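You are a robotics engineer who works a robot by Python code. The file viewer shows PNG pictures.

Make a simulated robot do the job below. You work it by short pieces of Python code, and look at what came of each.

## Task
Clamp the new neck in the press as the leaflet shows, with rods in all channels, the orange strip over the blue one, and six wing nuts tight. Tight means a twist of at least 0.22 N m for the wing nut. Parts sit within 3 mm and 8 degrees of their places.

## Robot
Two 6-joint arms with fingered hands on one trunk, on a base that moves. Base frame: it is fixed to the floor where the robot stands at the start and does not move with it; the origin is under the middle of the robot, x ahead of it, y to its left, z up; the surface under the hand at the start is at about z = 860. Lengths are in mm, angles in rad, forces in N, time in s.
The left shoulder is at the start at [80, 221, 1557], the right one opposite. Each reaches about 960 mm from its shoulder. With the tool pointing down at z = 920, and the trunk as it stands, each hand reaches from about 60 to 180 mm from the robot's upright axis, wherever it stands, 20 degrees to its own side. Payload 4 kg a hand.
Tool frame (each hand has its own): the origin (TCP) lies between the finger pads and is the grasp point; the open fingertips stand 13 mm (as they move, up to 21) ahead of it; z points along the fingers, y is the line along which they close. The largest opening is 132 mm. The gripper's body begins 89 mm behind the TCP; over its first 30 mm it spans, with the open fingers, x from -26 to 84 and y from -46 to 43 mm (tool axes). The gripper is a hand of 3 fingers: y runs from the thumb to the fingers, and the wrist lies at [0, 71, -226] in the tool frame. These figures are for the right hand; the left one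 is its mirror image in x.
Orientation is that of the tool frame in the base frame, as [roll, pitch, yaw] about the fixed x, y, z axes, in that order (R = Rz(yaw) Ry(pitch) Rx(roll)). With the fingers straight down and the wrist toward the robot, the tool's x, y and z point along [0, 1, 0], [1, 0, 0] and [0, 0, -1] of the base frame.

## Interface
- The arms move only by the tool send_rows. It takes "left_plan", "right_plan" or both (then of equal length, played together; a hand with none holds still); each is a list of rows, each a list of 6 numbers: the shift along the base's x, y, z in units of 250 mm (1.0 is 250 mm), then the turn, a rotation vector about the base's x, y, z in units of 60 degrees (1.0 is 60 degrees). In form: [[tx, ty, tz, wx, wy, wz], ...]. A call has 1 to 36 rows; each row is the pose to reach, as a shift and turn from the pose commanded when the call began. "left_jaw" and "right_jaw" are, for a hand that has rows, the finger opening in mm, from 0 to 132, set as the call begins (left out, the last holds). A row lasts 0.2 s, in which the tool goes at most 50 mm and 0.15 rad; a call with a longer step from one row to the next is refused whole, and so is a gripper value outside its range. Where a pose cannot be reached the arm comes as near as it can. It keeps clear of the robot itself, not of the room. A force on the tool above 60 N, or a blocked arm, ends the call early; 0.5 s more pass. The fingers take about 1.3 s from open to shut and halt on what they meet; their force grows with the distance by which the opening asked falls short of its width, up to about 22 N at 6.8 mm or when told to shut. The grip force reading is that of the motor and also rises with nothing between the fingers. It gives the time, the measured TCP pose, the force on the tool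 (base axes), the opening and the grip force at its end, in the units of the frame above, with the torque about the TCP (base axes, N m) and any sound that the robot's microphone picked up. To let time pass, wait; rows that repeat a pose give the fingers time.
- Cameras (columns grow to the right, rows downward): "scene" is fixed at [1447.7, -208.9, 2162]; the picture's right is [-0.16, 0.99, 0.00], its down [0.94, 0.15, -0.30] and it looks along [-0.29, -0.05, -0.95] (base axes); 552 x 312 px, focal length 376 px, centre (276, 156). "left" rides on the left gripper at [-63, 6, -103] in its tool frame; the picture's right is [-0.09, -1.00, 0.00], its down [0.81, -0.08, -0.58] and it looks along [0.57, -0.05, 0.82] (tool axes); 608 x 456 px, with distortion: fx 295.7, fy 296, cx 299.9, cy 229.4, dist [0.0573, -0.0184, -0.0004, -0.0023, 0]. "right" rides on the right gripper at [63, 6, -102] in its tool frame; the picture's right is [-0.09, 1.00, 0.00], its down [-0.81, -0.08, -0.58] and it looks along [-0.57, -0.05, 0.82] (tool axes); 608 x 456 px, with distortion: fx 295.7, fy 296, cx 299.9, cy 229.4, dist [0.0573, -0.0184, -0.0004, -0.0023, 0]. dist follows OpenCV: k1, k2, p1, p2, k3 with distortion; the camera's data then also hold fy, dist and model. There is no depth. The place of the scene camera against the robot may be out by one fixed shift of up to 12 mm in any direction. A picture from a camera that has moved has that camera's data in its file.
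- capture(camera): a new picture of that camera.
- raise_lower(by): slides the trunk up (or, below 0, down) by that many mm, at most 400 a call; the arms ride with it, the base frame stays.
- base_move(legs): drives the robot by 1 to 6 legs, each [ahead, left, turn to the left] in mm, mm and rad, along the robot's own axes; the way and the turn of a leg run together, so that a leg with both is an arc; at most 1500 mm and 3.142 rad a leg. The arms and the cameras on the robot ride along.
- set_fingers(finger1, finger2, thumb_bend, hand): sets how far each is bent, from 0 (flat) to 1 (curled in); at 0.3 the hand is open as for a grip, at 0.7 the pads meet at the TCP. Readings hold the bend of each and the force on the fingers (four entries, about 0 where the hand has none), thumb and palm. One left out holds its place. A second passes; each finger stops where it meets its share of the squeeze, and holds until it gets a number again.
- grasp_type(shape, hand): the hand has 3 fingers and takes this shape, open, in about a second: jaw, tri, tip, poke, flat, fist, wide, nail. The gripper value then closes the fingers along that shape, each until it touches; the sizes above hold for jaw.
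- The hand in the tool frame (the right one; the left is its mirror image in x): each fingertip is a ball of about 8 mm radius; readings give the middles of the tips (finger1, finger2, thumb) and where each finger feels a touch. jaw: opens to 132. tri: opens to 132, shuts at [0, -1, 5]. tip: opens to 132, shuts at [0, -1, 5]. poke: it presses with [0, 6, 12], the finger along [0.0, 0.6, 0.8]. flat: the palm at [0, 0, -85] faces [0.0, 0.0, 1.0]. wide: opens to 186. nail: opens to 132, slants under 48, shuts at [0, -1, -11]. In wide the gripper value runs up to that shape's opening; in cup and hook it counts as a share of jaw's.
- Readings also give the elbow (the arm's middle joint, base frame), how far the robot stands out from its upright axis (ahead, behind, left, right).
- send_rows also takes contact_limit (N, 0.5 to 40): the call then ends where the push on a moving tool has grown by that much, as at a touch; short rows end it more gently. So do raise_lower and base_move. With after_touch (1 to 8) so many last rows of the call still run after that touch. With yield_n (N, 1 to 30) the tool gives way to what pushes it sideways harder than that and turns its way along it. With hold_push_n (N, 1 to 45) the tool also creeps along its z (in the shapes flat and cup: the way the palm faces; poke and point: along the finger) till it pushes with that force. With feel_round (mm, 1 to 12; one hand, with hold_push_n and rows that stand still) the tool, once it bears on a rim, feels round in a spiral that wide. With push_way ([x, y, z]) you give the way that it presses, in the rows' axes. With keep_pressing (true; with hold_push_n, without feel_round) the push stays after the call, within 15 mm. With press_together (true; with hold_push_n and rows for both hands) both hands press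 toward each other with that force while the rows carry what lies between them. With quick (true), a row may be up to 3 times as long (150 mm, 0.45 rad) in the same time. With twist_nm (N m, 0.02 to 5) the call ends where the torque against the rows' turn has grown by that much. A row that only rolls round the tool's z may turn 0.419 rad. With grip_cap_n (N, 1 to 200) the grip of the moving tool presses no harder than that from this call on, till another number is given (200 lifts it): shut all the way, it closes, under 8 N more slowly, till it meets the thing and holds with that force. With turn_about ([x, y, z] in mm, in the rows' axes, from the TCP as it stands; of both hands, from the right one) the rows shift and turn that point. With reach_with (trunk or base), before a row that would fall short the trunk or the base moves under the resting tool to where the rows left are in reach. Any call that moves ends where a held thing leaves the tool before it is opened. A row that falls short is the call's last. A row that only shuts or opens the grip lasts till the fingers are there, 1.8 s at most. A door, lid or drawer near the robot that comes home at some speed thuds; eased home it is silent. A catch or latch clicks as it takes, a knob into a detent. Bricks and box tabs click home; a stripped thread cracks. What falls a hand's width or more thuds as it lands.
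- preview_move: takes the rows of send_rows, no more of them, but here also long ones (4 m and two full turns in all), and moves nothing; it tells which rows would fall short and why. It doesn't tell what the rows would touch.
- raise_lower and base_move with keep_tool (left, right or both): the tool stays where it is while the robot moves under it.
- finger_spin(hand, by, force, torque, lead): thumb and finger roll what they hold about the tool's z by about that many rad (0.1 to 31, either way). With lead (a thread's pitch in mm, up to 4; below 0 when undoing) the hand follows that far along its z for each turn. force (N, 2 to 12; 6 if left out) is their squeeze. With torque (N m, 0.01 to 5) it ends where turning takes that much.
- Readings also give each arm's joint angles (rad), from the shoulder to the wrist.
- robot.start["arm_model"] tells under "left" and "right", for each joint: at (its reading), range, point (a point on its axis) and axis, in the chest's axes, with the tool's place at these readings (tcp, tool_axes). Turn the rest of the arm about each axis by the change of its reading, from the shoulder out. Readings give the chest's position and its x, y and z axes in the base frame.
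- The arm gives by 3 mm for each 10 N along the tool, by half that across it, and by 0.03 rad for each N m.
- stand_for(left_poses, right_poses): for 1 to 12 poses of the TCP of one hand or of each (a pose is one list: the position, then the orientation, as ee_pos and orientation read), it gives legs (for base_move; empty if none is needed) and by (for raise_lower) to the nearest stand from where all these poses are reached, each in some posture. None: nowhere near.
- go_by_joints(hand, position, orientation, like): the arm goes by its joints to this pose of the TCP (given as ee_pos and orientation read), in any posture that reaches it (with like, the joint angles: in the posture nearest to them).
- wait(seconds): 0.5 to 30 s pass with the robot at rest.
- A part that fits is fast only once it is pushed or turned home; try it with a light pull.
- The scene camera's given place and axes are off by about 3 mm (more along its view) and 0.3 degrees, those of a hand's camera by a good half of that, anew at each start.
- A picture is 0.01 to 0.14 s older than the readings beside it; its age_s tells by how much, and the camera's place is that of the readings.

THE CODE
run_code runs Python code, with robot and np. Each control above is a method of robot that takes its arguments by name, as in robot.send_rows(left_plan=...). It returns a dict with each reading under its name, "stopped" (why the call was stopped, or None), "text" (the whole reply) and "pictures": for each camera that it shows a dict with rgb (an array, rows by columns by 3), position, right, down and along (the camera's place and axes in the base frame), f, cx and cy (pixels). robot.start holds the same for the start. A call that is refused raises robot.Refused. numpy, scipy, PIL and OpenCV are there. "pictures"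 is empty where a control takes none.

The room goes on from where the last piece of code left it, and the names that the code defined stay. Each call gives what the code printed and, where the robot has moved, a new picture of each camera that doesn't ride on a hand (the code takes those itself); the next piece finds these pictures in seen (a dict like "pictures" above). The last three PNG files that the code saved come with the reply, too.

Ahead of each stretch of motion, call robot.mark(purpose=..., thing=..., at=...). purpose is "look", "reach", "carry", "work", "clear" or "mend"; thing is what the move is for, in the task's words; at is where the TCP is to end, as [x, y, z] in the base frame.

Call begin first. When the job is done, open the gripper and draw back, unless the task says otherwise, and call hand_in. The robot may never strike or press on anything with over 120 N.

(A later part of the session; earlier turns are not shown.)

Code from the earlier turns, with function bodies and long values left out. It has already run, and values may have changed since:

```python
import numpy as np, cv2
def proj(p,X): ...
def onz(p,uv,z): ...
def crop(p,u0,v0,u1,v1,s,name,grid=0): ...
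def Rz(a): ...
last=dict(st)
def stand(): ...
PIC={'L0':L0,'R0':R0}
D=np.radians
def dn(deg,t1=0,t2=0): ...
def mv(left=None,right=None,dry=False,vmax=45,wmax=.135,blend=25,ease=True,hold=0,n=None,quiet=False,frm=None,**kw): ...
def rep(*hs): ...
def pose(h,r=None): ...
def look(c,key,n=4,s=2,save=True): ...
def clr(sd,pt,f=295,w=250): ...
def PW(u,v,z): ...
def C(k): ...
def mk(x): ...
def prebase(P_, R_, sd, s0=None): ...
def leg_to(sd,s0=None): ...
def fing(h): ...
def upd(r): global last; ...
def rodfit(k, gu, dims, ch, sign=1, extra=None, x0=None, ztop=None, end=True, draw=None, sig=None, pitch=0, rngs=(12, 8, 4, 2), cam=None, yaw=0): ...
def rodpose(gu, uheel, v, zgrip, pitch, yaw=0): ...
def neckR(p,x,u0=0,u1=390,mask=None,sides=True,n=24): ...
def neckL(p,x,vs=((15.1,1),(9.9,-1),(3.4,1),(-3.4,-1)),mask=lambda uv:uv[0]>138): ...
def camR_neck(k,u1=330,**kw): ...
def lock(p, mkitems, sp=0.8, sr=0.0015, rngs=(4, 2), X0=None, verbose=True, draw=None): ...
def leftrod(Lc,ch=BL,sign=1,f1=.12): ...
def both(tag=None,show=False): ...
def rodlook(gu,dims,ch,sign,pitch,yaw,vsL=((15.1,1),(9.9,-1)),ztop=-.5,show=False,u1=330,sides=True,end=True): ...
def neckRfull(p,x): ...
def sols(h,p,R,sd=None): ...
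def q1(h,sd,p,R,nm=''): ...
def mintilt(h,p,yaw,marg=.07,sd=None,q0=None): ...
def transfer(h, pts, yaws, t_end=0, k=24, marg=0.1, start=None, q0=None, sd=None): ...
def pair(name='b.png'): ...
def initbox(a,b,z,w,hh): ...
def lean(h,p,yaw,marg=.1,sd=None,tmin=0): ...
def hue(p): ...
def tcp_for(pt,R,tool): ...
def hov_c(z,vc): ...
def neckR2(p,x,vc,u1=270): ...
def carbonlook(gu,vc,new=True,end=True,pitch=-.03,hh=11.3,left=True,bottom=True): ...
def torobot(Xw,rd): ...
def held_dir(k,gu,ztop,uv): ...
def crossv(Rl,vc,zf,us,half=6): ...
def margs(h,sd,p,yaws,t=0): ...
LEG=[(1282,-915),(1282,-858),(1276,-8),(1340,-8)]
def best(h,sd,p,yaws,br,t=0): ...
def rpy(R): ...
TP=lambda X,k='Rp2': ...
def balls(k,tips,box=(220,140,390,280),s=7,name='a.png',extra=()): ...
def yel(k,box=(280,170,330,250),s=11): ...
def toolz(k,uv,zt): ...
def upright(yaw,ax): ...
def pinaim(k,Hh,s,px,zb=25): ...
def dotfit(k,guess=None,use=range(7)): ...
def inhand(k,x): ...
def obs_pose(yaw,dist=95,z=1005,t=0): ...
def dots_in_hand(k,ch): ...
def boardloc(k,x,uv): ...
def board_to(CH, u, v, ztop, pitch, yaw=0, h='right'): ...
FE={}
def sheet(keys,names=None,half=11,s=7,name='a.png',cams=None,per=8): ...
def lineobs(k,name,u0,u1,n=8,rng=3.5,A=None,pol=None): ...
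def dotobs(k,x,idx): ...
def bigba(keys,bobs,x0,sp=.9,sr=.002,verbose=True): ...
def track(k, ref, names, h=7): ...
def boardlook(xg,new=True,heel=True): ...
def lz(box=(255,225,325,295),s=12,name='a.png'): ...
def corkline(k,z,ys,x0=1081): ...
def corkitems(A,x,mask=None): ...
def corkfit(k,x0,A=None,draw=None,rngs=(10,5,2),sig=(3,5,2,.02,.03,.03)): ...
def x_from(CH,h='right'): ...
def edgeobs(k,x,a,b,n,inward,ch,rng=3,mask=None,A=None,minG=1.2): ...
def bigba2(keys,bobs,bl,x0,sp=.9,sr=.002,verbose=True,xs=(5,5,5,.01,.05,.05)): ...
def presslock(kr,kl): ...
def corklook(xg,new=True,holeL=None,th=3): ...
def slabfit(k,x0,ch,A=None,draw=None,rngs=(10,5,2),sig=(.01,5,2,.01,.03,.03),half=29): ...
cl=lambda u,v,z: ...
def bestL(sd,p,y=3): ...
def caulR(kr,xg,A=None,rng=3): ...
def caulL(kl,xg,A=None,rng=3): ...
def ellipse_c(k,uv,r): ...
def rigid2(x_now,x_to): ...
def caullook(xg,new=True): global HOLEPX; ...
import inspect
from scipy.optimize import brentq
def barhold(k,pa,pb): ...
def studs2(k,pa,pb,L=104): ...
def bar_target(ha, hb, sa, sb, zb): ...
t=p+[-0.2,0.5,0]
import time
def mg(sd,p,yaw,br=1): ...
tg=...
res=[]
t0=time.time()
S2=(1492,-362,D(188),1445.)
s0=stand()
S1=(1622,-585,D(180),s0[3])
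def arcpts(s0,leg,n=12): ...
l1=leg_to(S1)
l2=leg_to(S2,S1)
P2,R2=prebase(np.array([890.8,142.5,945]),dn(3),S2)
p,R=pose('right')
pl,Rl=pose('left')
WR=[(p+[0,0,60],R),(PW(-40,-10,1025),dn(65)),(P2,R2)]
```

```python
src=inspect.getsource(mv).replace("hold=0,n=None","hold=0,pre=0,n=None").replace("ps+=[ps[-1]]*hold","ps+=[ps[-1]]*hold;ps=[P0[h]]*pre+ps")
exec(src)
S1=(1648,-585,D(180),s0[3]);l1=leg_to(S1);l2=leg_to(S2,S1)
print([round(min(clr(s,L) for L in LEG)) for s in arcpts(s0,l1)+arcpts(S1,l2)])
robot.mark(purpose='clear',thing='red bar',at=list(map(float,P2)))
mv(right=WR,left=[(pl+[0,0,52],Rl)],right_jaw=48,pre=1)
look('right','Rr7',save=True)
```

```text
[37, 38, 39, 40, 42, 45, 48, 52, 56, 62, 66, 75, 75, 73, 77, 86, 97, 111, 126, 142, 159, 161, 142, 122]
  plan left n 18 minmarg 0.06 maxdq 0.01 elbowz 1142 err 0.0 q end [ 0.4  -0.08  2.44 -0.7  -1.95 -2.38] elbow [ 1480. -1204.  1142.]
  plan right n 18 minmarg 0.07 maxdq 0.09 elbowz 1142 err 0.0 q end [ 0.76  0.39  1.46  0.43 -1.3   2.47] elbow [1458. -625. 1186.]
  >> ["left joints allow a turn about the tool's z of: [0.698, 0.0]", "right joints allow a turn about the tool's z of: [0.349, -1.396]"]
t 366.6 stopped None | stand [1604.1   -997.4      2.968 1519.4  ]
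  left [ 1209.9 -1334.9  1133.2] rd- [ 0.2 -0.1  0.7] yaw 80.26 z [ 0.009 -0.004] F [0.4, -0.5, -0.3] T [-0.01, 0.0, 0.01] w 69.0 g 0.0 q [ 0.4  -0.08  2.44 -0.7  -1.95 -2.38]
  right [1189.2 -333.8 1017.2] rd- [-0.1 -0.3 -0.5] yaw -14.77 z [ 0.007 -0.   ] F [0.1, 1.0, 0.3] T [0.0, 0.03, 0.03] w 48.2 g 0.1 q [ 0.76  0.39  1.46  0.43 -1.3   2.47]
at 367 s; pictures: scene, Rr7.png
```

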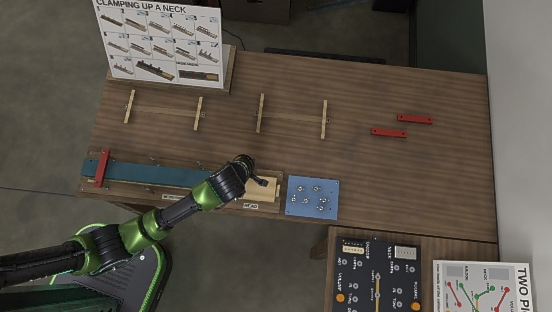

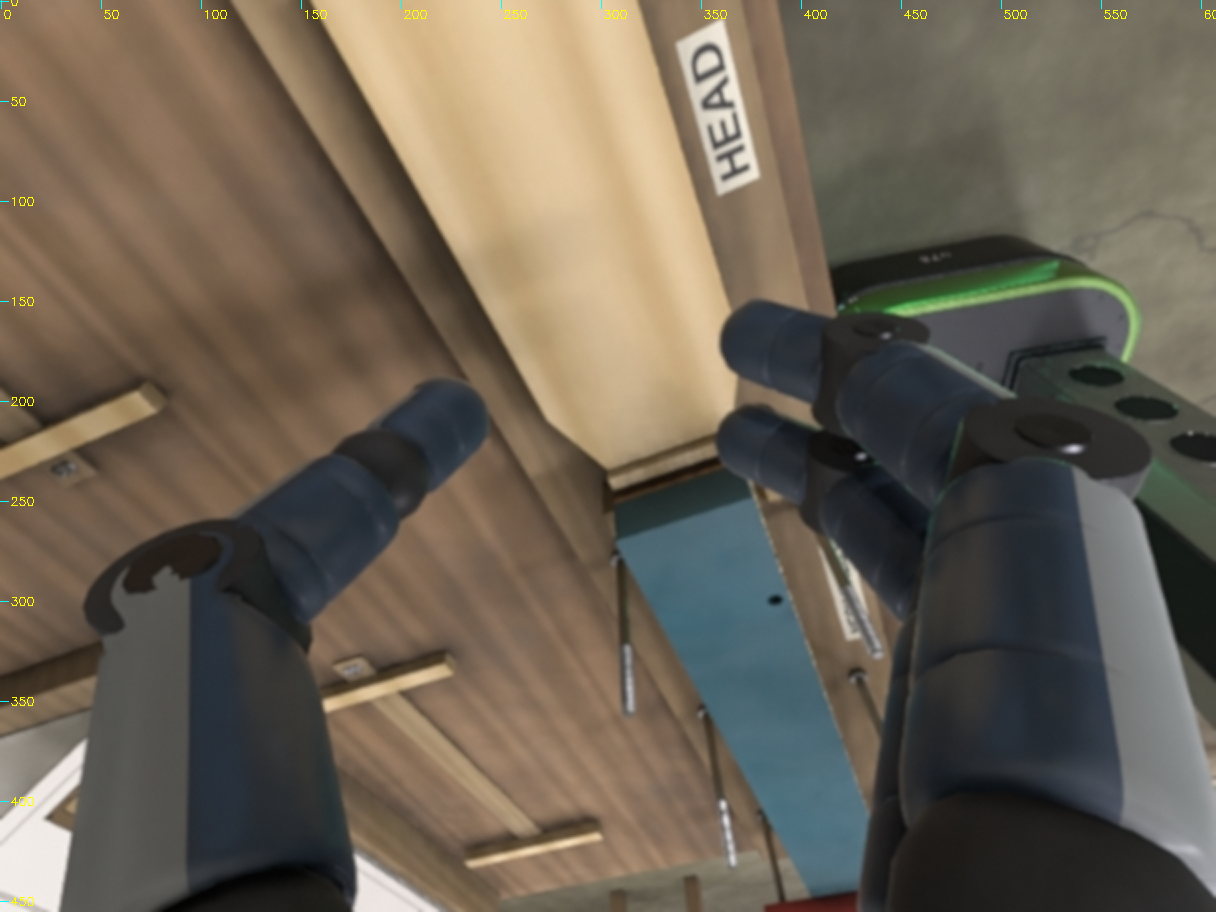

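```python
robot.mark(purpose='reach',thing='red bar',at=[890.8,142.5,876])
l1=leg_to(S1);l2=leg_to(S2,S1)
r=upd(robot.base_move(legs=[l1,l2]));print(r['stopped']);rep('right','left')
if r['stopped'] is None:
    r=upd(robot.raise_lower(by=1445-stand()[3]));rep('right','left')
look('right','Rs1',save=True)
```

```text
None
t 371.4 stopped None | stand [1486.4 -365.4   -3.  1517.9]
  right [ 887.8  135.9 1016.7] rd- [-0.7  0.4  0.1] yaw 3.33 z [0.009 0.   ] F [0.3, 0.2, 0.0] T [-0.01, -0.01, 0.01] w 48.2 g 0.0 q [ 0.76  0.39  1.46  0.43 -1.3   2.47]
  left [1218.  -808.6 1132.6] rd- [0.9 0.3 1.1] yaw 98.24 z [ 0.012 -0.003] F [0.0, -0.2, 0.3] T [-0.01, 0.01, -0.02] w 69.0 g 0.0 q [ 0.4  -0.08  2.44 -0.7  -1.95 -2.38]
t 372.8 stopped None | stand [1488.6 -367.2   -3.  1446.6]
  right [888.2 134.6 946. ] rd- [-0.2  2.   0.6] yaw 3.41 z [0.007 0.002] F [-0.6, 0.6, -0.4] T [-0.01, 0.02, -0.02] w 48.2 g 0.1 q [ 0.76  0.39  1.47  0.43 -1.3   2.47]
  left [1218.8 -810.3 1059.9] rd- [0.3 0.2 0.3] yaw 98.30 z [ 0.009 -0.002] F [-0.2, 0.1, 0.8] T [0.0, -0.04, -0.01] w 69.0 g 0.0 q [ 0.4  -0.08  2.44 -0.7  -1.95 -2.38]
at 373 s; pictures: scene, Rs1.png
```

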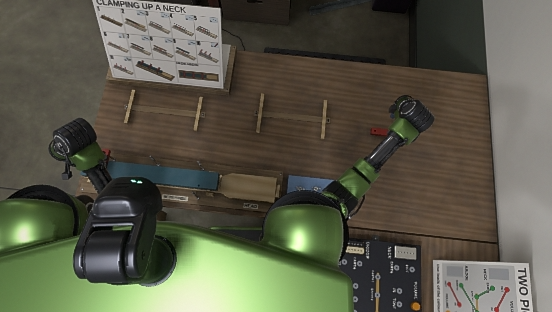

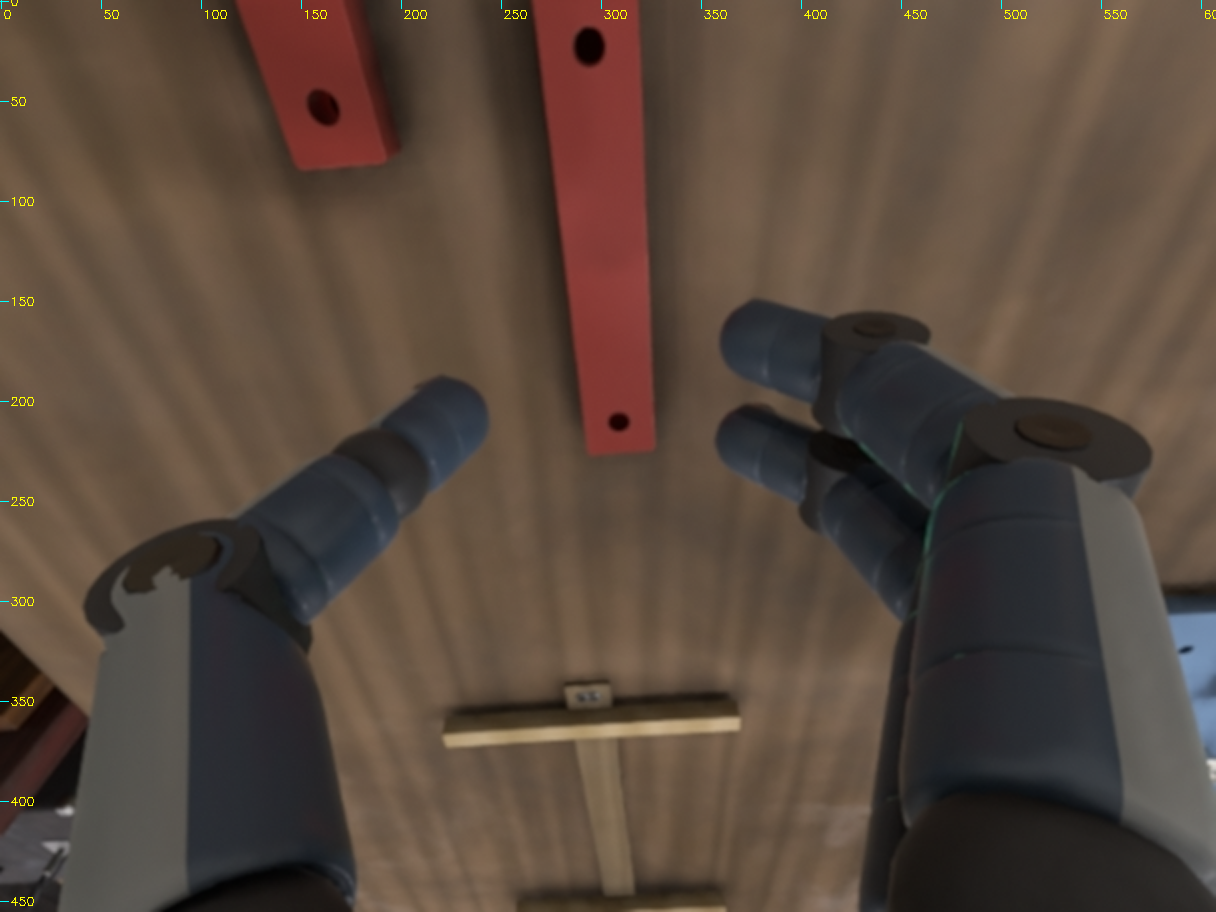

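```python
def barmeas(k,pa,ra,pb,rb):
    a=ellipse_c(k,pa,ra);b=ellipse_c(k,pb,rb)
    A=C(k);z=brentq(lambda z:np.linalg.norm(onz(A,a,z)-onz(A,b,z))-104,850,900)
    for zz in(z,874.8):
        a_,b_=onz(A,a,zz),onz(A,b,zz);c=(a_+b_)/2;yw=np.degrees(np.arctan2(*(a_-b_)[1::-1]))-90
        print('bar',c.round(2),round(yw,2))
    return c,yw
c2,y2=barmeas('Rs1',(294.5,23),8.5,(309,210.7),4.7)
print(onz(C('Rs1'),ellipse_c('Rs1',(161.5,53.5),8.3),874.8))
robot.mark(purpose='reach',thing='red bar',at=[float(c2[0]),float(c2[1]),876])
mv(right=[(np.array([c2[0],c2[1],905]),dn(y2)),(np.array([c2[0],c2[1],877.5]),dn(y2))],right_jaw=40,vmax=22,blend=10,hold=1)
look('right','Rs2',save=False)
barmeas('Rs2',(287,62),14,(309.5,297),6)
crop(PIC['Rs2'],0,0,608,456,2,'a.png',50);
```

```text
ellipse [294.22  22.88  15.15  19.13]
  ellipse [308.99 210.55   8.56   9.81]
bar [890.74 142.48 874.74] 2.97
bar [890.74 142.5  874.8 ] 2.97
  ellipse [161.24  53.32  14.04  19.51]
[821.83517796 183.74883669 874.8       ]
  plan right n 6 minmarg 0.55 maxdq 0.05 elbowz 1111 err 0.0 q end [ 0.77  0.38  1.28  0.47 -1.13  2.37] elbow [1239.  -57. 1111.]
  >> ["right joints allow a turn about the tool's z of: [0.349, -1.92]"]
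t 374.5 stopped None | stand [1488.5 -366.5   -3.  1445.7]
  right [891.1 143.1 876.6] rd- [-0.  -0.7  0.5] yaw 2.82 z [ 0.    -0.002] F [-0.2, -0.3, 0.8] T [0.01, 0.03, -0.02] w 39.8 g 0.1 q [ 0.78  0.38  1.28  0.47 -1.12  2.37]
  ellipse [283.31  60.95  24.95  29.6 ]
  ellipse [309.37 294.79   9.63  13.96]
bar [891.02 142.89 874.35] 2.96
bar [891.03 143.16 874.8 ] 2.96
at 374 s; pictures: scene, a.png
```

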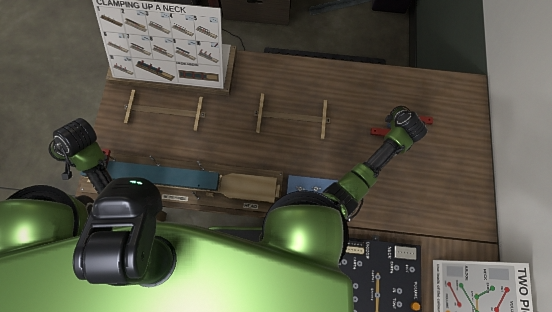

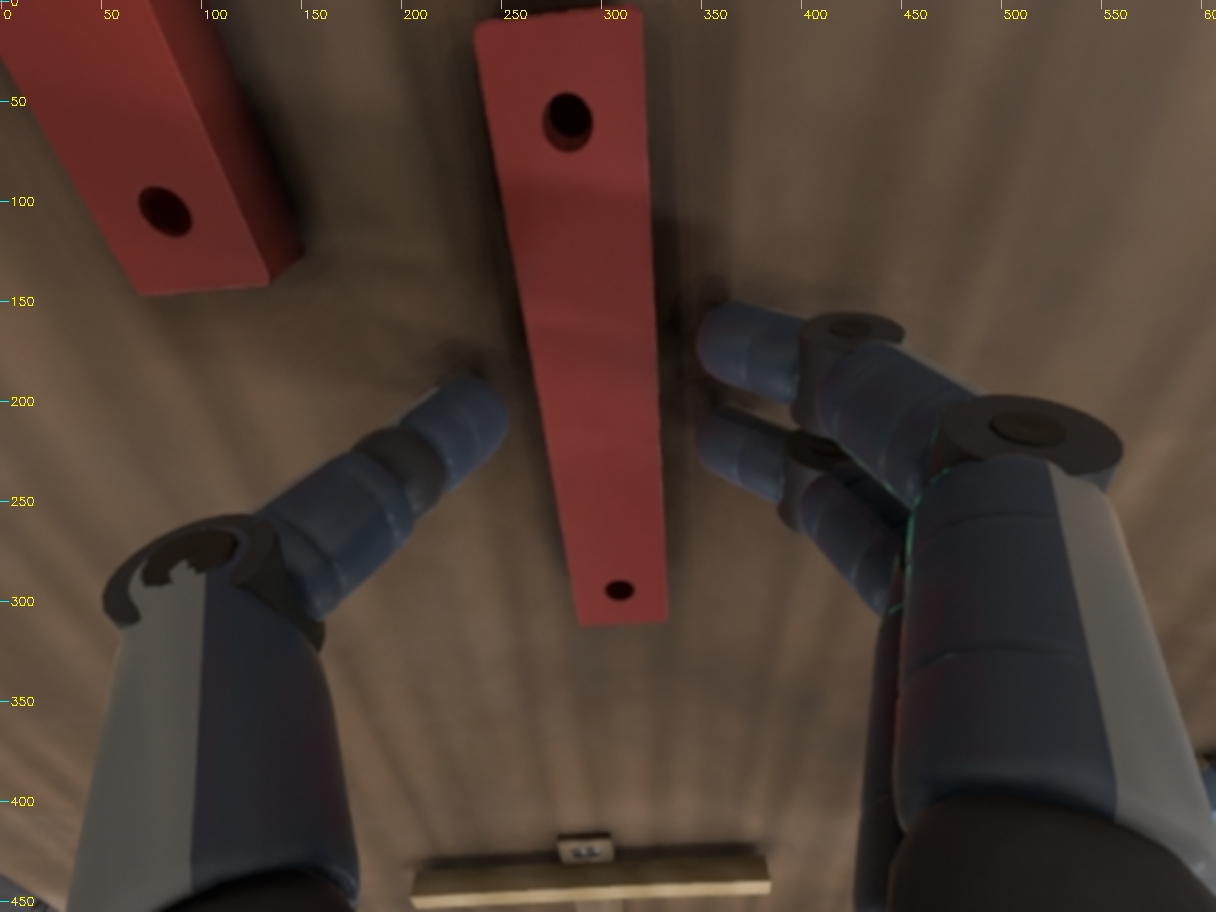

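```python
p,R=pose('right')
mv(right=[(np.array([p[0],p[1],875.2]),R)],right_jaw=0,n=1,hold=3,quiet=True);rep('right');fing('right')
assert 18<last['right_opening']<24 if 'right_opening' in last else True
look('right','Rs3',save=False)
robot.mark(purpose='carry',thing='red bar',at=list(map(float,PW(0,0,959))))
p,R=pose('right')
W=[(p+[0,0,60],R),(np.array([960,-220,1000.]),dn(38)),(np.array([1090,-520,1018.]),dn(72)),(PW(40,-20,1012),dn(90)),(PW(28,0,1000),dn(93.3))]
mv(right=W,hold=1,vmax=46,blend=40)
fing('right')
look('right','Rs4',save=True)
```

```text
>> ["right joints allow a turn about the tool's z of: [0.349, -1.92]"]
t 375.9 stopped None | stand [1488.1 -366.2   -3.  1445.6]
  right [891.1 143.5 873.9] rd- [ 0.5  0.5 -0.1] yaw 2.85 z [ 0.001 -0.002] F [-0.8, -0.1, -0.3] T [0.03, 0.03, 0.01] w 21.3 g 22.1 q [ 0.78  0.38  1.27  0.47 -1.12  2.37]
  tips [[11.8, 17.1, 4.8], [-11.8, 16.8, 5.2], [0.4, -18.8, 3.4]] ff [9.5, 9.9, 0.1, 0.0, 19.4, 0.1] touch [[11.6, 12.7, 5.0], [-10.8, 12.4, 5.0], [-0.4, -12.2, 3.2]]
  plan right n 23 minmarg 0.21 maxdq 0.15 elbowz 1071 err 0.0 q end [-1.    0.24  1.85  0.31 -1.45  2.72] elbow [1326. -272. 1090.]
  >> ["right joints allow a turn about the tool's z of: [0.175, -1.047]"]
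t 381.6 stopped None | stand [1489.2 -369.5   -3.  1446.4]
  right [1199.5 -631.3 1001.4] rd- [ 0.1 -0.2  0.2] yaw 93.17 z [-0.002 -0.005] F [0.6, -0.8, -1.1] T [0.01, 0.01, 0.0] w 20.7 g 21.8 q [-1.    0.23  1.86  0.31 -1.45  2.72]
  tips [[11.8, 17.1, 4.8], [-11.8, 16.8, 5.2], [0.4, -18.8, 3.4]] ff [9.6, 10.3, 0.1, 0.0, 20.0, 0.0] touch [[11.8, 11.0, 5.9], [-11.2, 10.5, 4.6], [0.0, -13.0, 3.1]]
at 382 s; pictures: scene, Rs4.png
```

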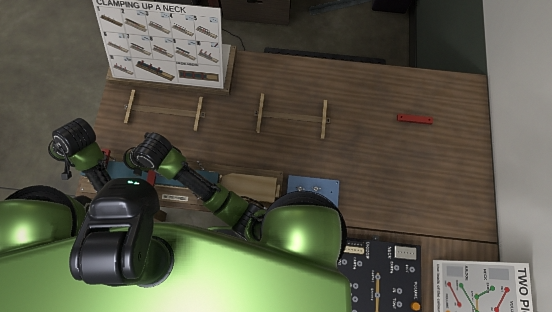

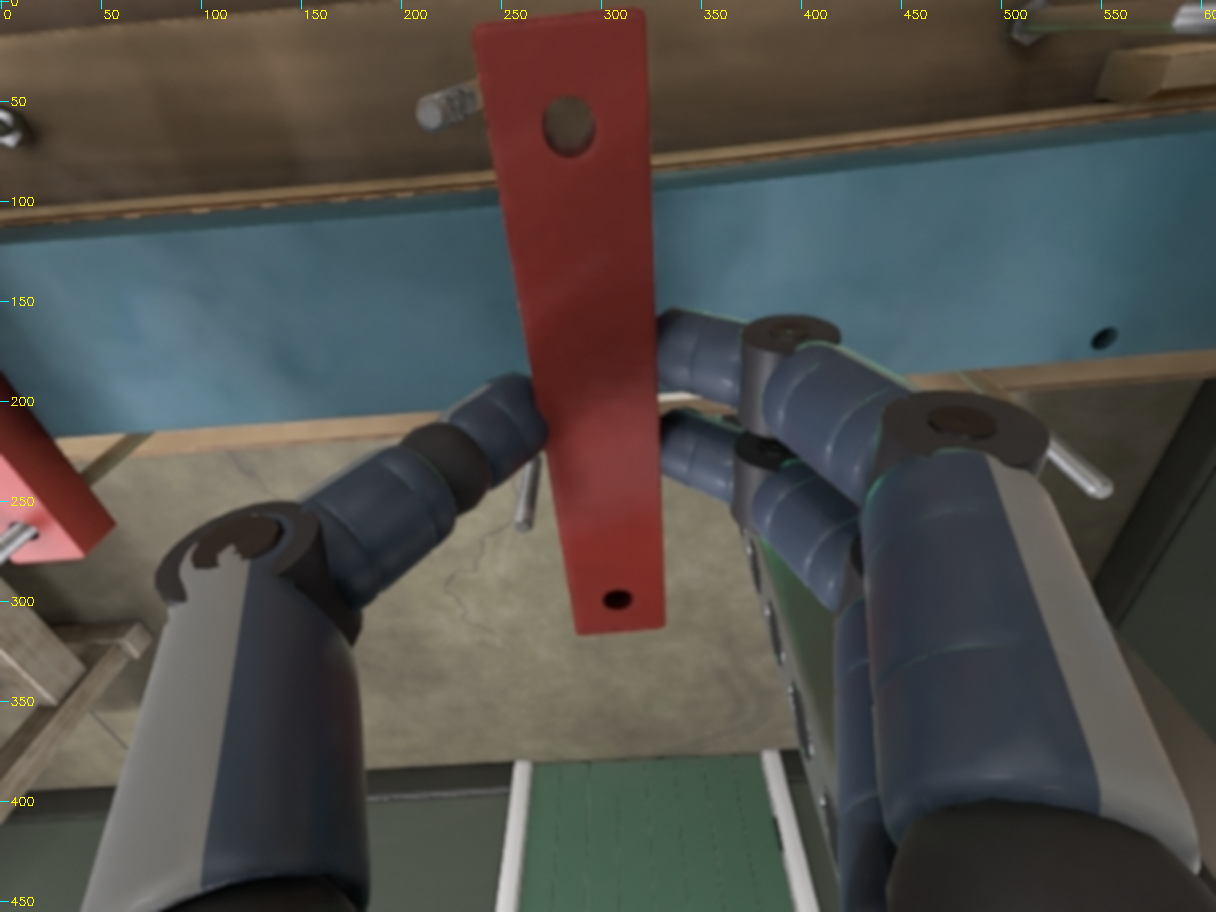

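```python
k='Rs4'
crop(PIC[k],195,35,245,80,14,'a.png',5);crop(PIC[k],245,240,285,280,14,'b.png',5)
ha_=ellipse_c(k,(284,62),14);hb_=ellipse_c(k,(308.5,299.5),6.3)
ha,hb=barhold(k,ha_,hb_);print(ha,hb)
for n_ in('st0f','st0n','st160n'):
    print(n_,proj(C(k),PW(*FE[n_])).round(1))
```

```text
ellipse [283.7   62.56  26.86  32.17]
  ellipse [308.33 299.39   9.51  14.21]
[51.59744374 -0.05309935 -0.4977361 ] [-52.40100456  -0.62121258  -0.4977361 ]
st0f [213.6  59.4]
st0n [260.5 265.8]
st160n [552.2 247.5]
at 382 s; pictures: a.png, b.png
```

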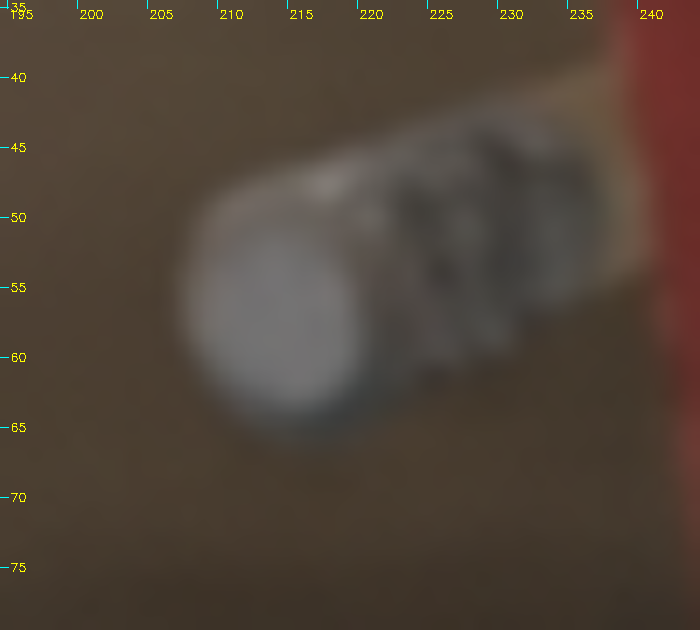

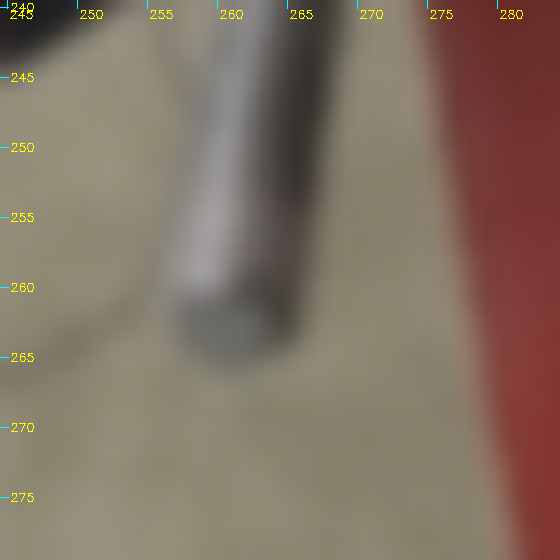

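```python
sa,sb=studs2('Rs4',(214.2,57.0),(260.7,262.9));print(sa,sb)
t,R,yw=bar_target(ha,hb,sa,sb,sa[2]+19);print(t,yw)
mv(right=[(t,R)],hold=1,vmax=15)
look('right','Rs5',save=False)
k='Rs5';crop(PIC[k],250,30,325,95,12,'a.png',5)
ha_=ellipse_c(k,(284,62),14);hb_=ellipse_c(k,(308.5,299.5),6.3);ha5,hb5=barhold(k,ha_,hb_)
e,R=PIC[k]['ee'];print((e+R@ha5).round(2),(e+R@hb5).round(2),sa.round(2),sb.round(2));print('pred',proj(C(k),sa))
```

```text
[1148.52713338 -661.96776095  972.74551073] [1252.37986574 -656.43513227  972.74551073]
[1200.03263581 -658.88843648  991.74551073] 93.36246765127396
  plan right n 5 minmarg 0.28 maxdq 0.03 elbowz 1091 err 0.0 q end [-1.02  0.28  1.75  0.3  -1.4   2.72] elbow [1323. -292. 1097.]
  >> ["right joints allow a turn about the tool's z of: [0.175, -1.222]"]
t 382.9 stopped None | stand [1489.1 -369.7   -3.  1446.4]
  right [1200.4 -658.6  991.4] rd- [ 0.3 -0.2  0.9] yaw 93.52 z [-0.002  0.005] F [-0.5, 0.0, -1.4] T [0.01, 0.02, 0.0] w 20.7 g 21.8 q [-1.02  0.29  1.75  0.29 -1.4   2.72]
  ellipse [283.88  63.3   26.52  30.  ]
  ellipse [308.32 299.37   9.43  14.13]
[1149.14 -661.77  991.74] [1252.97 -655.98  991.56] [1148.53 -661.97  972.75] [1252.38 -656.44  972.75]
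pred [285.2766862  54.3946669]
at 383 s; pictures: scene, a.png
```

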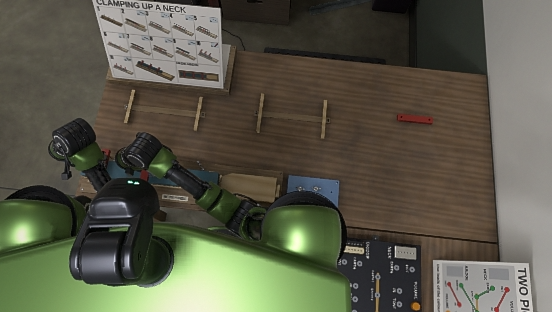

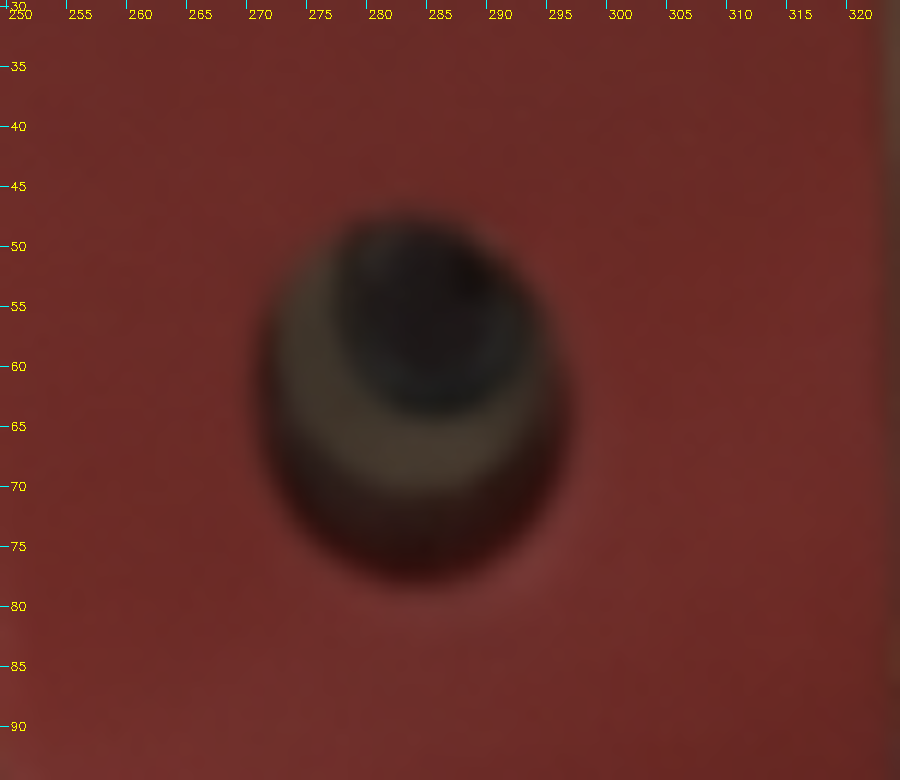

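```python
p,R=pose('right')
t=p+[-0.5,-0.3,0]
mv(right=[(t-[0,0,3],R),(np.array([t[0],t[1],956.0]),R)],vmax=5,blend=1,contact_limit=3)
fing('right')
look('right','Rs6',save=True)
```

```text
plan right n 9 minmarg 0.28 maxdq 0.01 elbowz 1093 err 0.0 q end [-1.03  0.26  1.68  0.3  -1.31  2.69] elbow [1326. -284. 1093.]
  >> ["right joints allow a turn about the tool's z of: [0.175, -1.396]", "stopped in row 9 (right hand): the force on the tool changed by as much as was asked; the commanded pose now lies on the row's line, as far along as the tool got"]
t 385.6 stopped stopped in row 9 (right hand): the force on the tool changed by as much as was asked; the commanded pose now lies on the row's line, as far along as the tool got | stand [1489.2 -369.7   -3.  1446.3]
  right [1199.5 -659.3  958.2] rd- [ 0.   0.1 -0. ] yaw 93.48 z [-0.001  0.005] F [-0.2, 0.0, 0.7] T [0.05, -0.01, -0.04] w 21.1 g 22.0 q [-1.02  0.26  1.69  0.3  -1.32  2.7 ]
  tips [[11.8, 17.1, 4.8], [-12.4, 15.4, 5.5], [0.4, -18.8, 3.4]] ff [9.7, 10.8, 0.0, 0.1, 20.3, 0.1] touch [[11.8, 10.9, 5.3], [-11.0, 11.3, 5.3], [-0.5, -13.0, 2.7]]
at 386 s; pictures: scene, Rs6.png
```

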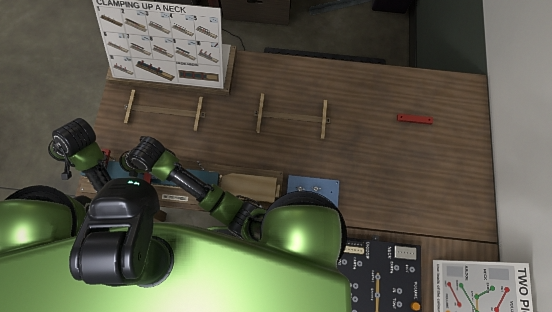

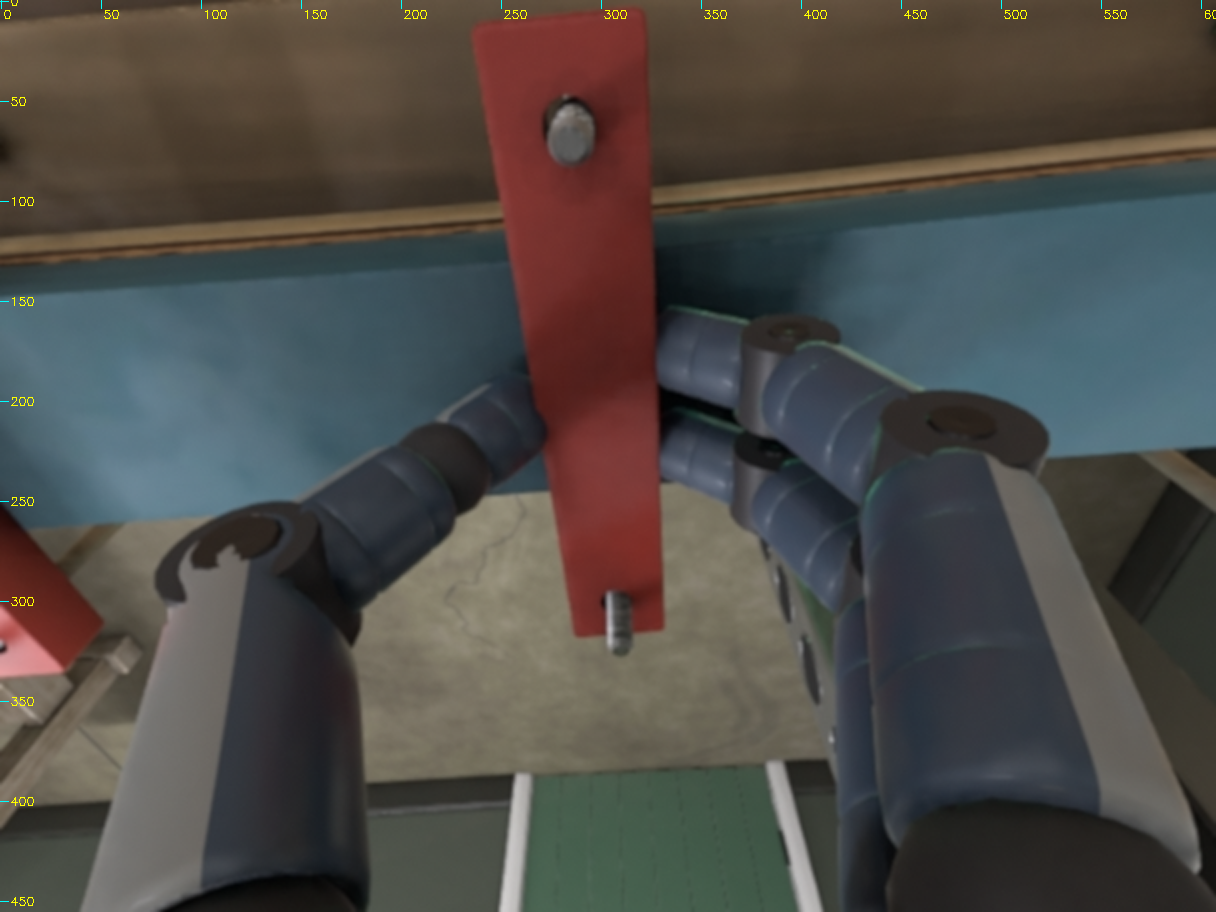

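```python
robot.mark(purpose='reach',thing='red bar',at=[819.3,235.7,876])
p,R=pose('right')
W=[(p+[0,0,62],R),(np.array([1090,-520,1020.]),dn(72)),(np.array([950,-220,1000.]),dn(36)),(np.array([825,215,950.]),dn(5)),(np.array([819.3,235.7,920.]),dn(2.9))]
mv(right=W,right_jaw=44,pre=1,hold=1,vmax=46,blend=35)
look('right','Rt1',save=True)
k='Rt1';print(proj(C(k),np.array([[816.7,287.6,874.8],[821.9,183.8,874.8]])))
```

```text
plan right n 26 minmarg 0.21 maxdq 0.22 elbowz 1072 err 0.0 q end [ 0.83  0.8   0.69  0.54 -1.01  2.22] elbow [1151.   25. 1211.]
  >> ["right joints allow a turn about the tool's z of: [0.524, -0.349]"]
t 393.0 stopped None | stand [1488.1 -366.3   -3.  1446.2]
  right [819.8 236.6 919.3] rd- [-0.2 -0.4 -0. ] yaw 3.05 z [-0.003 -0.001] F [-0.6, -0.6, -0.1] T [-0.03, 0.0, -0.02] w 44.0 g 0.0 q [ 0.83  0.79  0.71  0.54 -1.01  2.23]
[[288.08444615  50.29883674]
 [306.86998041 244.52889738]]
at 393 s; pictures: scene, Rt1.png
```

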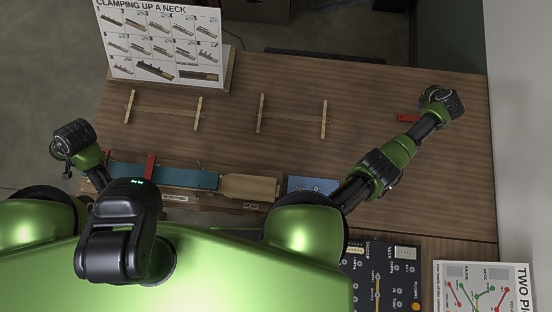

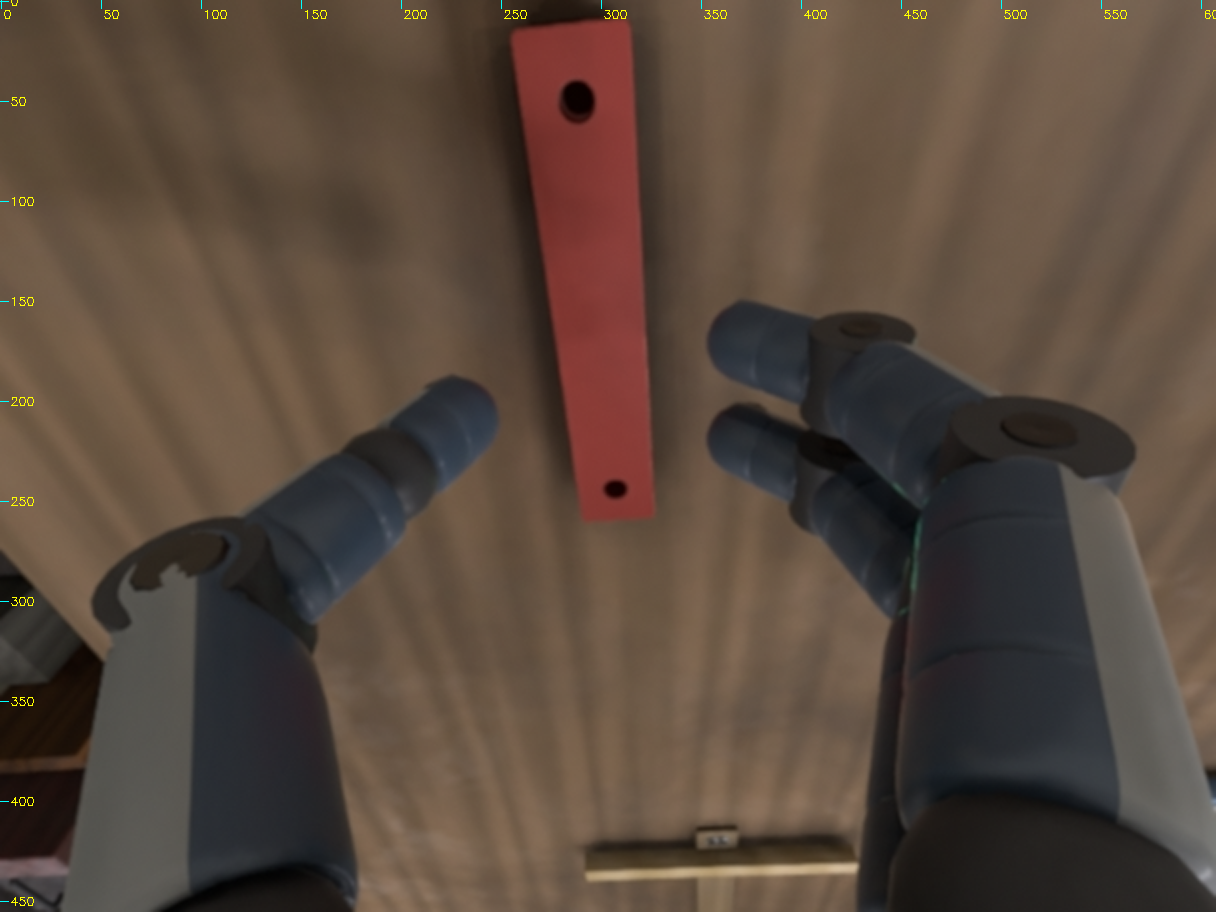

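```python
c1,y1=barmeas('Rt1',(288,50.3),9.8,(307,244),5.2)
assert np.linalg.norm(c1[:2]-[819.3,235.7])<3
mv(right=[(np.array([c1[0],c1[1],877.0]),dn(y1))],right_jaw=40,vmax=18,blend=10,hold=1)
look('right','Rt2',save=False)
c1,y1=barmeas('Rt2',(284,61),14,(309.4,295),6)
p,R=pose('right');print(R.T@(c1-p))
assert np.linalg.norm((c1-p)[:2])<2.5
mv(right=[(np.array([p[0],p[1],875.3]),R)],right_jaw=0,n=1,hold=3,quiet=True);rep('right');fing('right')
look('right','Rt3',save=True)
```

```text
ellipse [288.11  50.73  17.49  21.44]
  ellipse [307.31 244.14   8.55  10.82]
bar [819.43 235.47 874.09] 3.04
bar [819.44 235.77 874.8 ] 3.04
  plan right n 5 minmarg 0.39 maxdq 0.10 elbowz 1209 err 0.0 q end [ 0.83  0.87  0.42  0.62 -0.84  2.09] elbow [1137.   38. 1233.]
  >> ["right joints allow a turn about the tool's z of: [0.524, 0.0]"]
t 394.5 stopped None | stand [1488.1 -366.3   -3.  1446.2]
  right [818.9 235.  877.2] rd- [0.8 0.7 1. ] yaw 3.12 z [-0.    -0.004] F [-0.3, -0.3, -0.5] T [-0.02, 0.02, 0.02] w 38.7 g 0.1 q [ 0.83  0.88  0.4   0.63 -0.83  2.08]
  ellipse [285.16  56.99  24.99  29.83]
  ellipse [309.96 292.68   9.75  13.61]
bar [819.28 235.71 874.51] 3.11
bar [819.29 235.88 874.8 ] 3.11
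[0.8507139  0.40142033 2.38334842]
  >> ["right joints allow a turn about the tool's z of: [0.524, 0.0]"]
t 396.3 stopped None | stand [1488.  -366.2   -3.  1446.2]
  right [818.4 235.5 875.1] rd- [-0.3  0.3  0.5] yaw 3.09 z [ 0.001 -0.003] F [0.1, -0.2, 0.0] T [0.01, 0.05, -0.02] w 19.8 g 22.0 q [ 0.83  0.9   0.36  0.64 -0.82  2.06]
  tips [[12.1, 17.3, 5.2], [-12.1, 16.9, 4.8], [0.0, -17.5, 3.3]] ff [10.8, 11.1, 0.0, 0.0, 22.1, 0.0] touch [[11.5, 12.0, 4.5], [-10.5, 12.2, 5.3], [0.1, -12.0, 3.5]]
at 396 s; pictures: scene, Rt3.png
```

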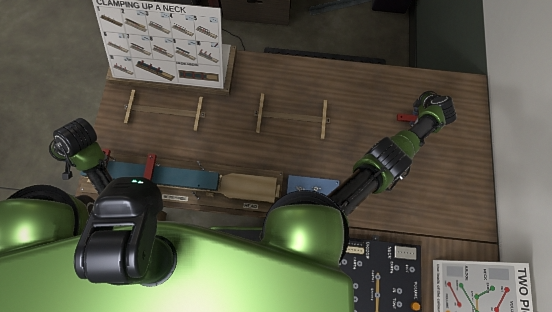

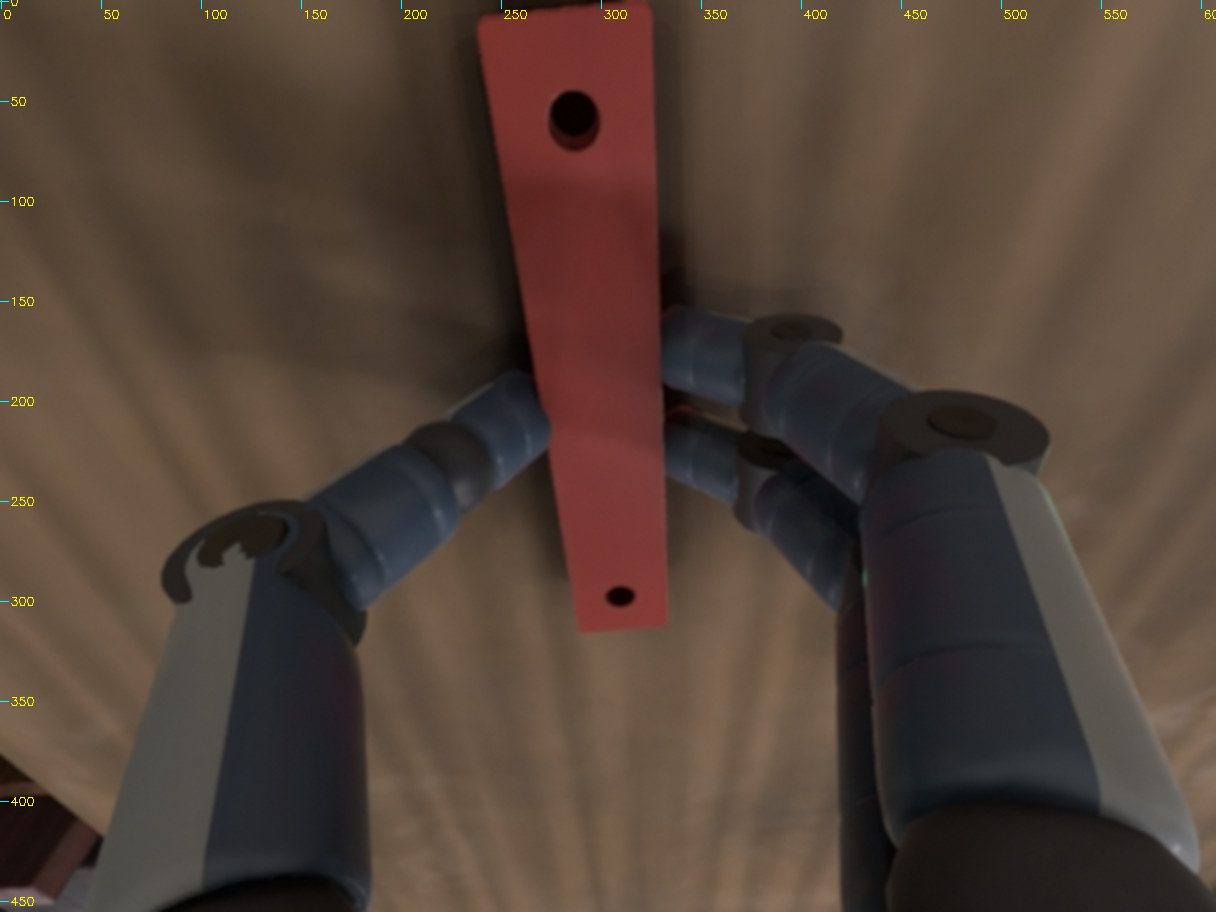

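```python
robot.mark(purpose='carry',thing='red bar',at=list(map(float,PW(160,0,959))))
p,R=pose('right')
W=[(p+[0,0,55],R),(np.array([960,-180,1000.]),dn(38)),(np.array([1100,-390,1012.]),dn(74)),(PW(196,-15,1006),dn(90)),(PW(188,0,1000),dn(93.3))]
mv(right=W,hold=1,vmax=46,blend=40)
fing('right')
look('right','Rt4',save=True)
k='Rt4'
crop(PIC[k],195,35,245,80,14,'a.png',5);crop(PIC[k],245,240,285,280,14,'b.png',5)
ha_=ellipse_c(k,(286,60),14);hb_=ellipse_c(k,(309.5,298),6.3)
ha,hb=barhold(k,ha_,hb_);print(ha,hb)
for n_ in('st160f','st160n'):
    print(n_,proj(C(k),PW(*FE[n_])).round(1))
```

```text
plan right n 22 minmarg 0.28 maxdq 0.32 elbowz 1069 err 0.0 q end [-0.76 -0.1   2.25  0.44 -1.59  2.56] elbow [1376. -160. 1069.]
  >> ["right joints allow a turn about the tool's z of: [0.349, -0.698]"]
t 401.7 stopped None | stand [1490.  -369.6   -3.  1446.4]
  right [1191.7 -472.7 1001.3] rd- [-1.   1.2 -0. ] yaw 93.09 z [-0.001 -0.002] F [0.0, 0.4, -0.2] T [0.01, 0.0, -0.01] w 19.3 g 21.5 q [-0.76 -0.1   2.25  0.44 -1.59  2.55]
  tips [[12.1, 17.3, 5.2], [-12.1, 16.9, 4.8], [0.1, -17.7, 3.2]] ff [9.9, 10.4, 0.1, 0.0, 20.3, 0.0] touch [[11.5, 12.2, 4.6], [-10.6, 11.8, 5.2], [0.3, -12.1, 3.7]]
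  ellipse [285.15  60.26  27.3   29.43]
  ellipse [309.11 296.81   9.69  14.37]
[52.01008252  0.38068141  0.7848174 ] [-51.98847612  -0.16685888   0.7848174 ]
st160f [217.1  58.1]
st160n [262.9 264.7]
at 402 s; pictures: scene, Rt4.png, a.png, b.png
```

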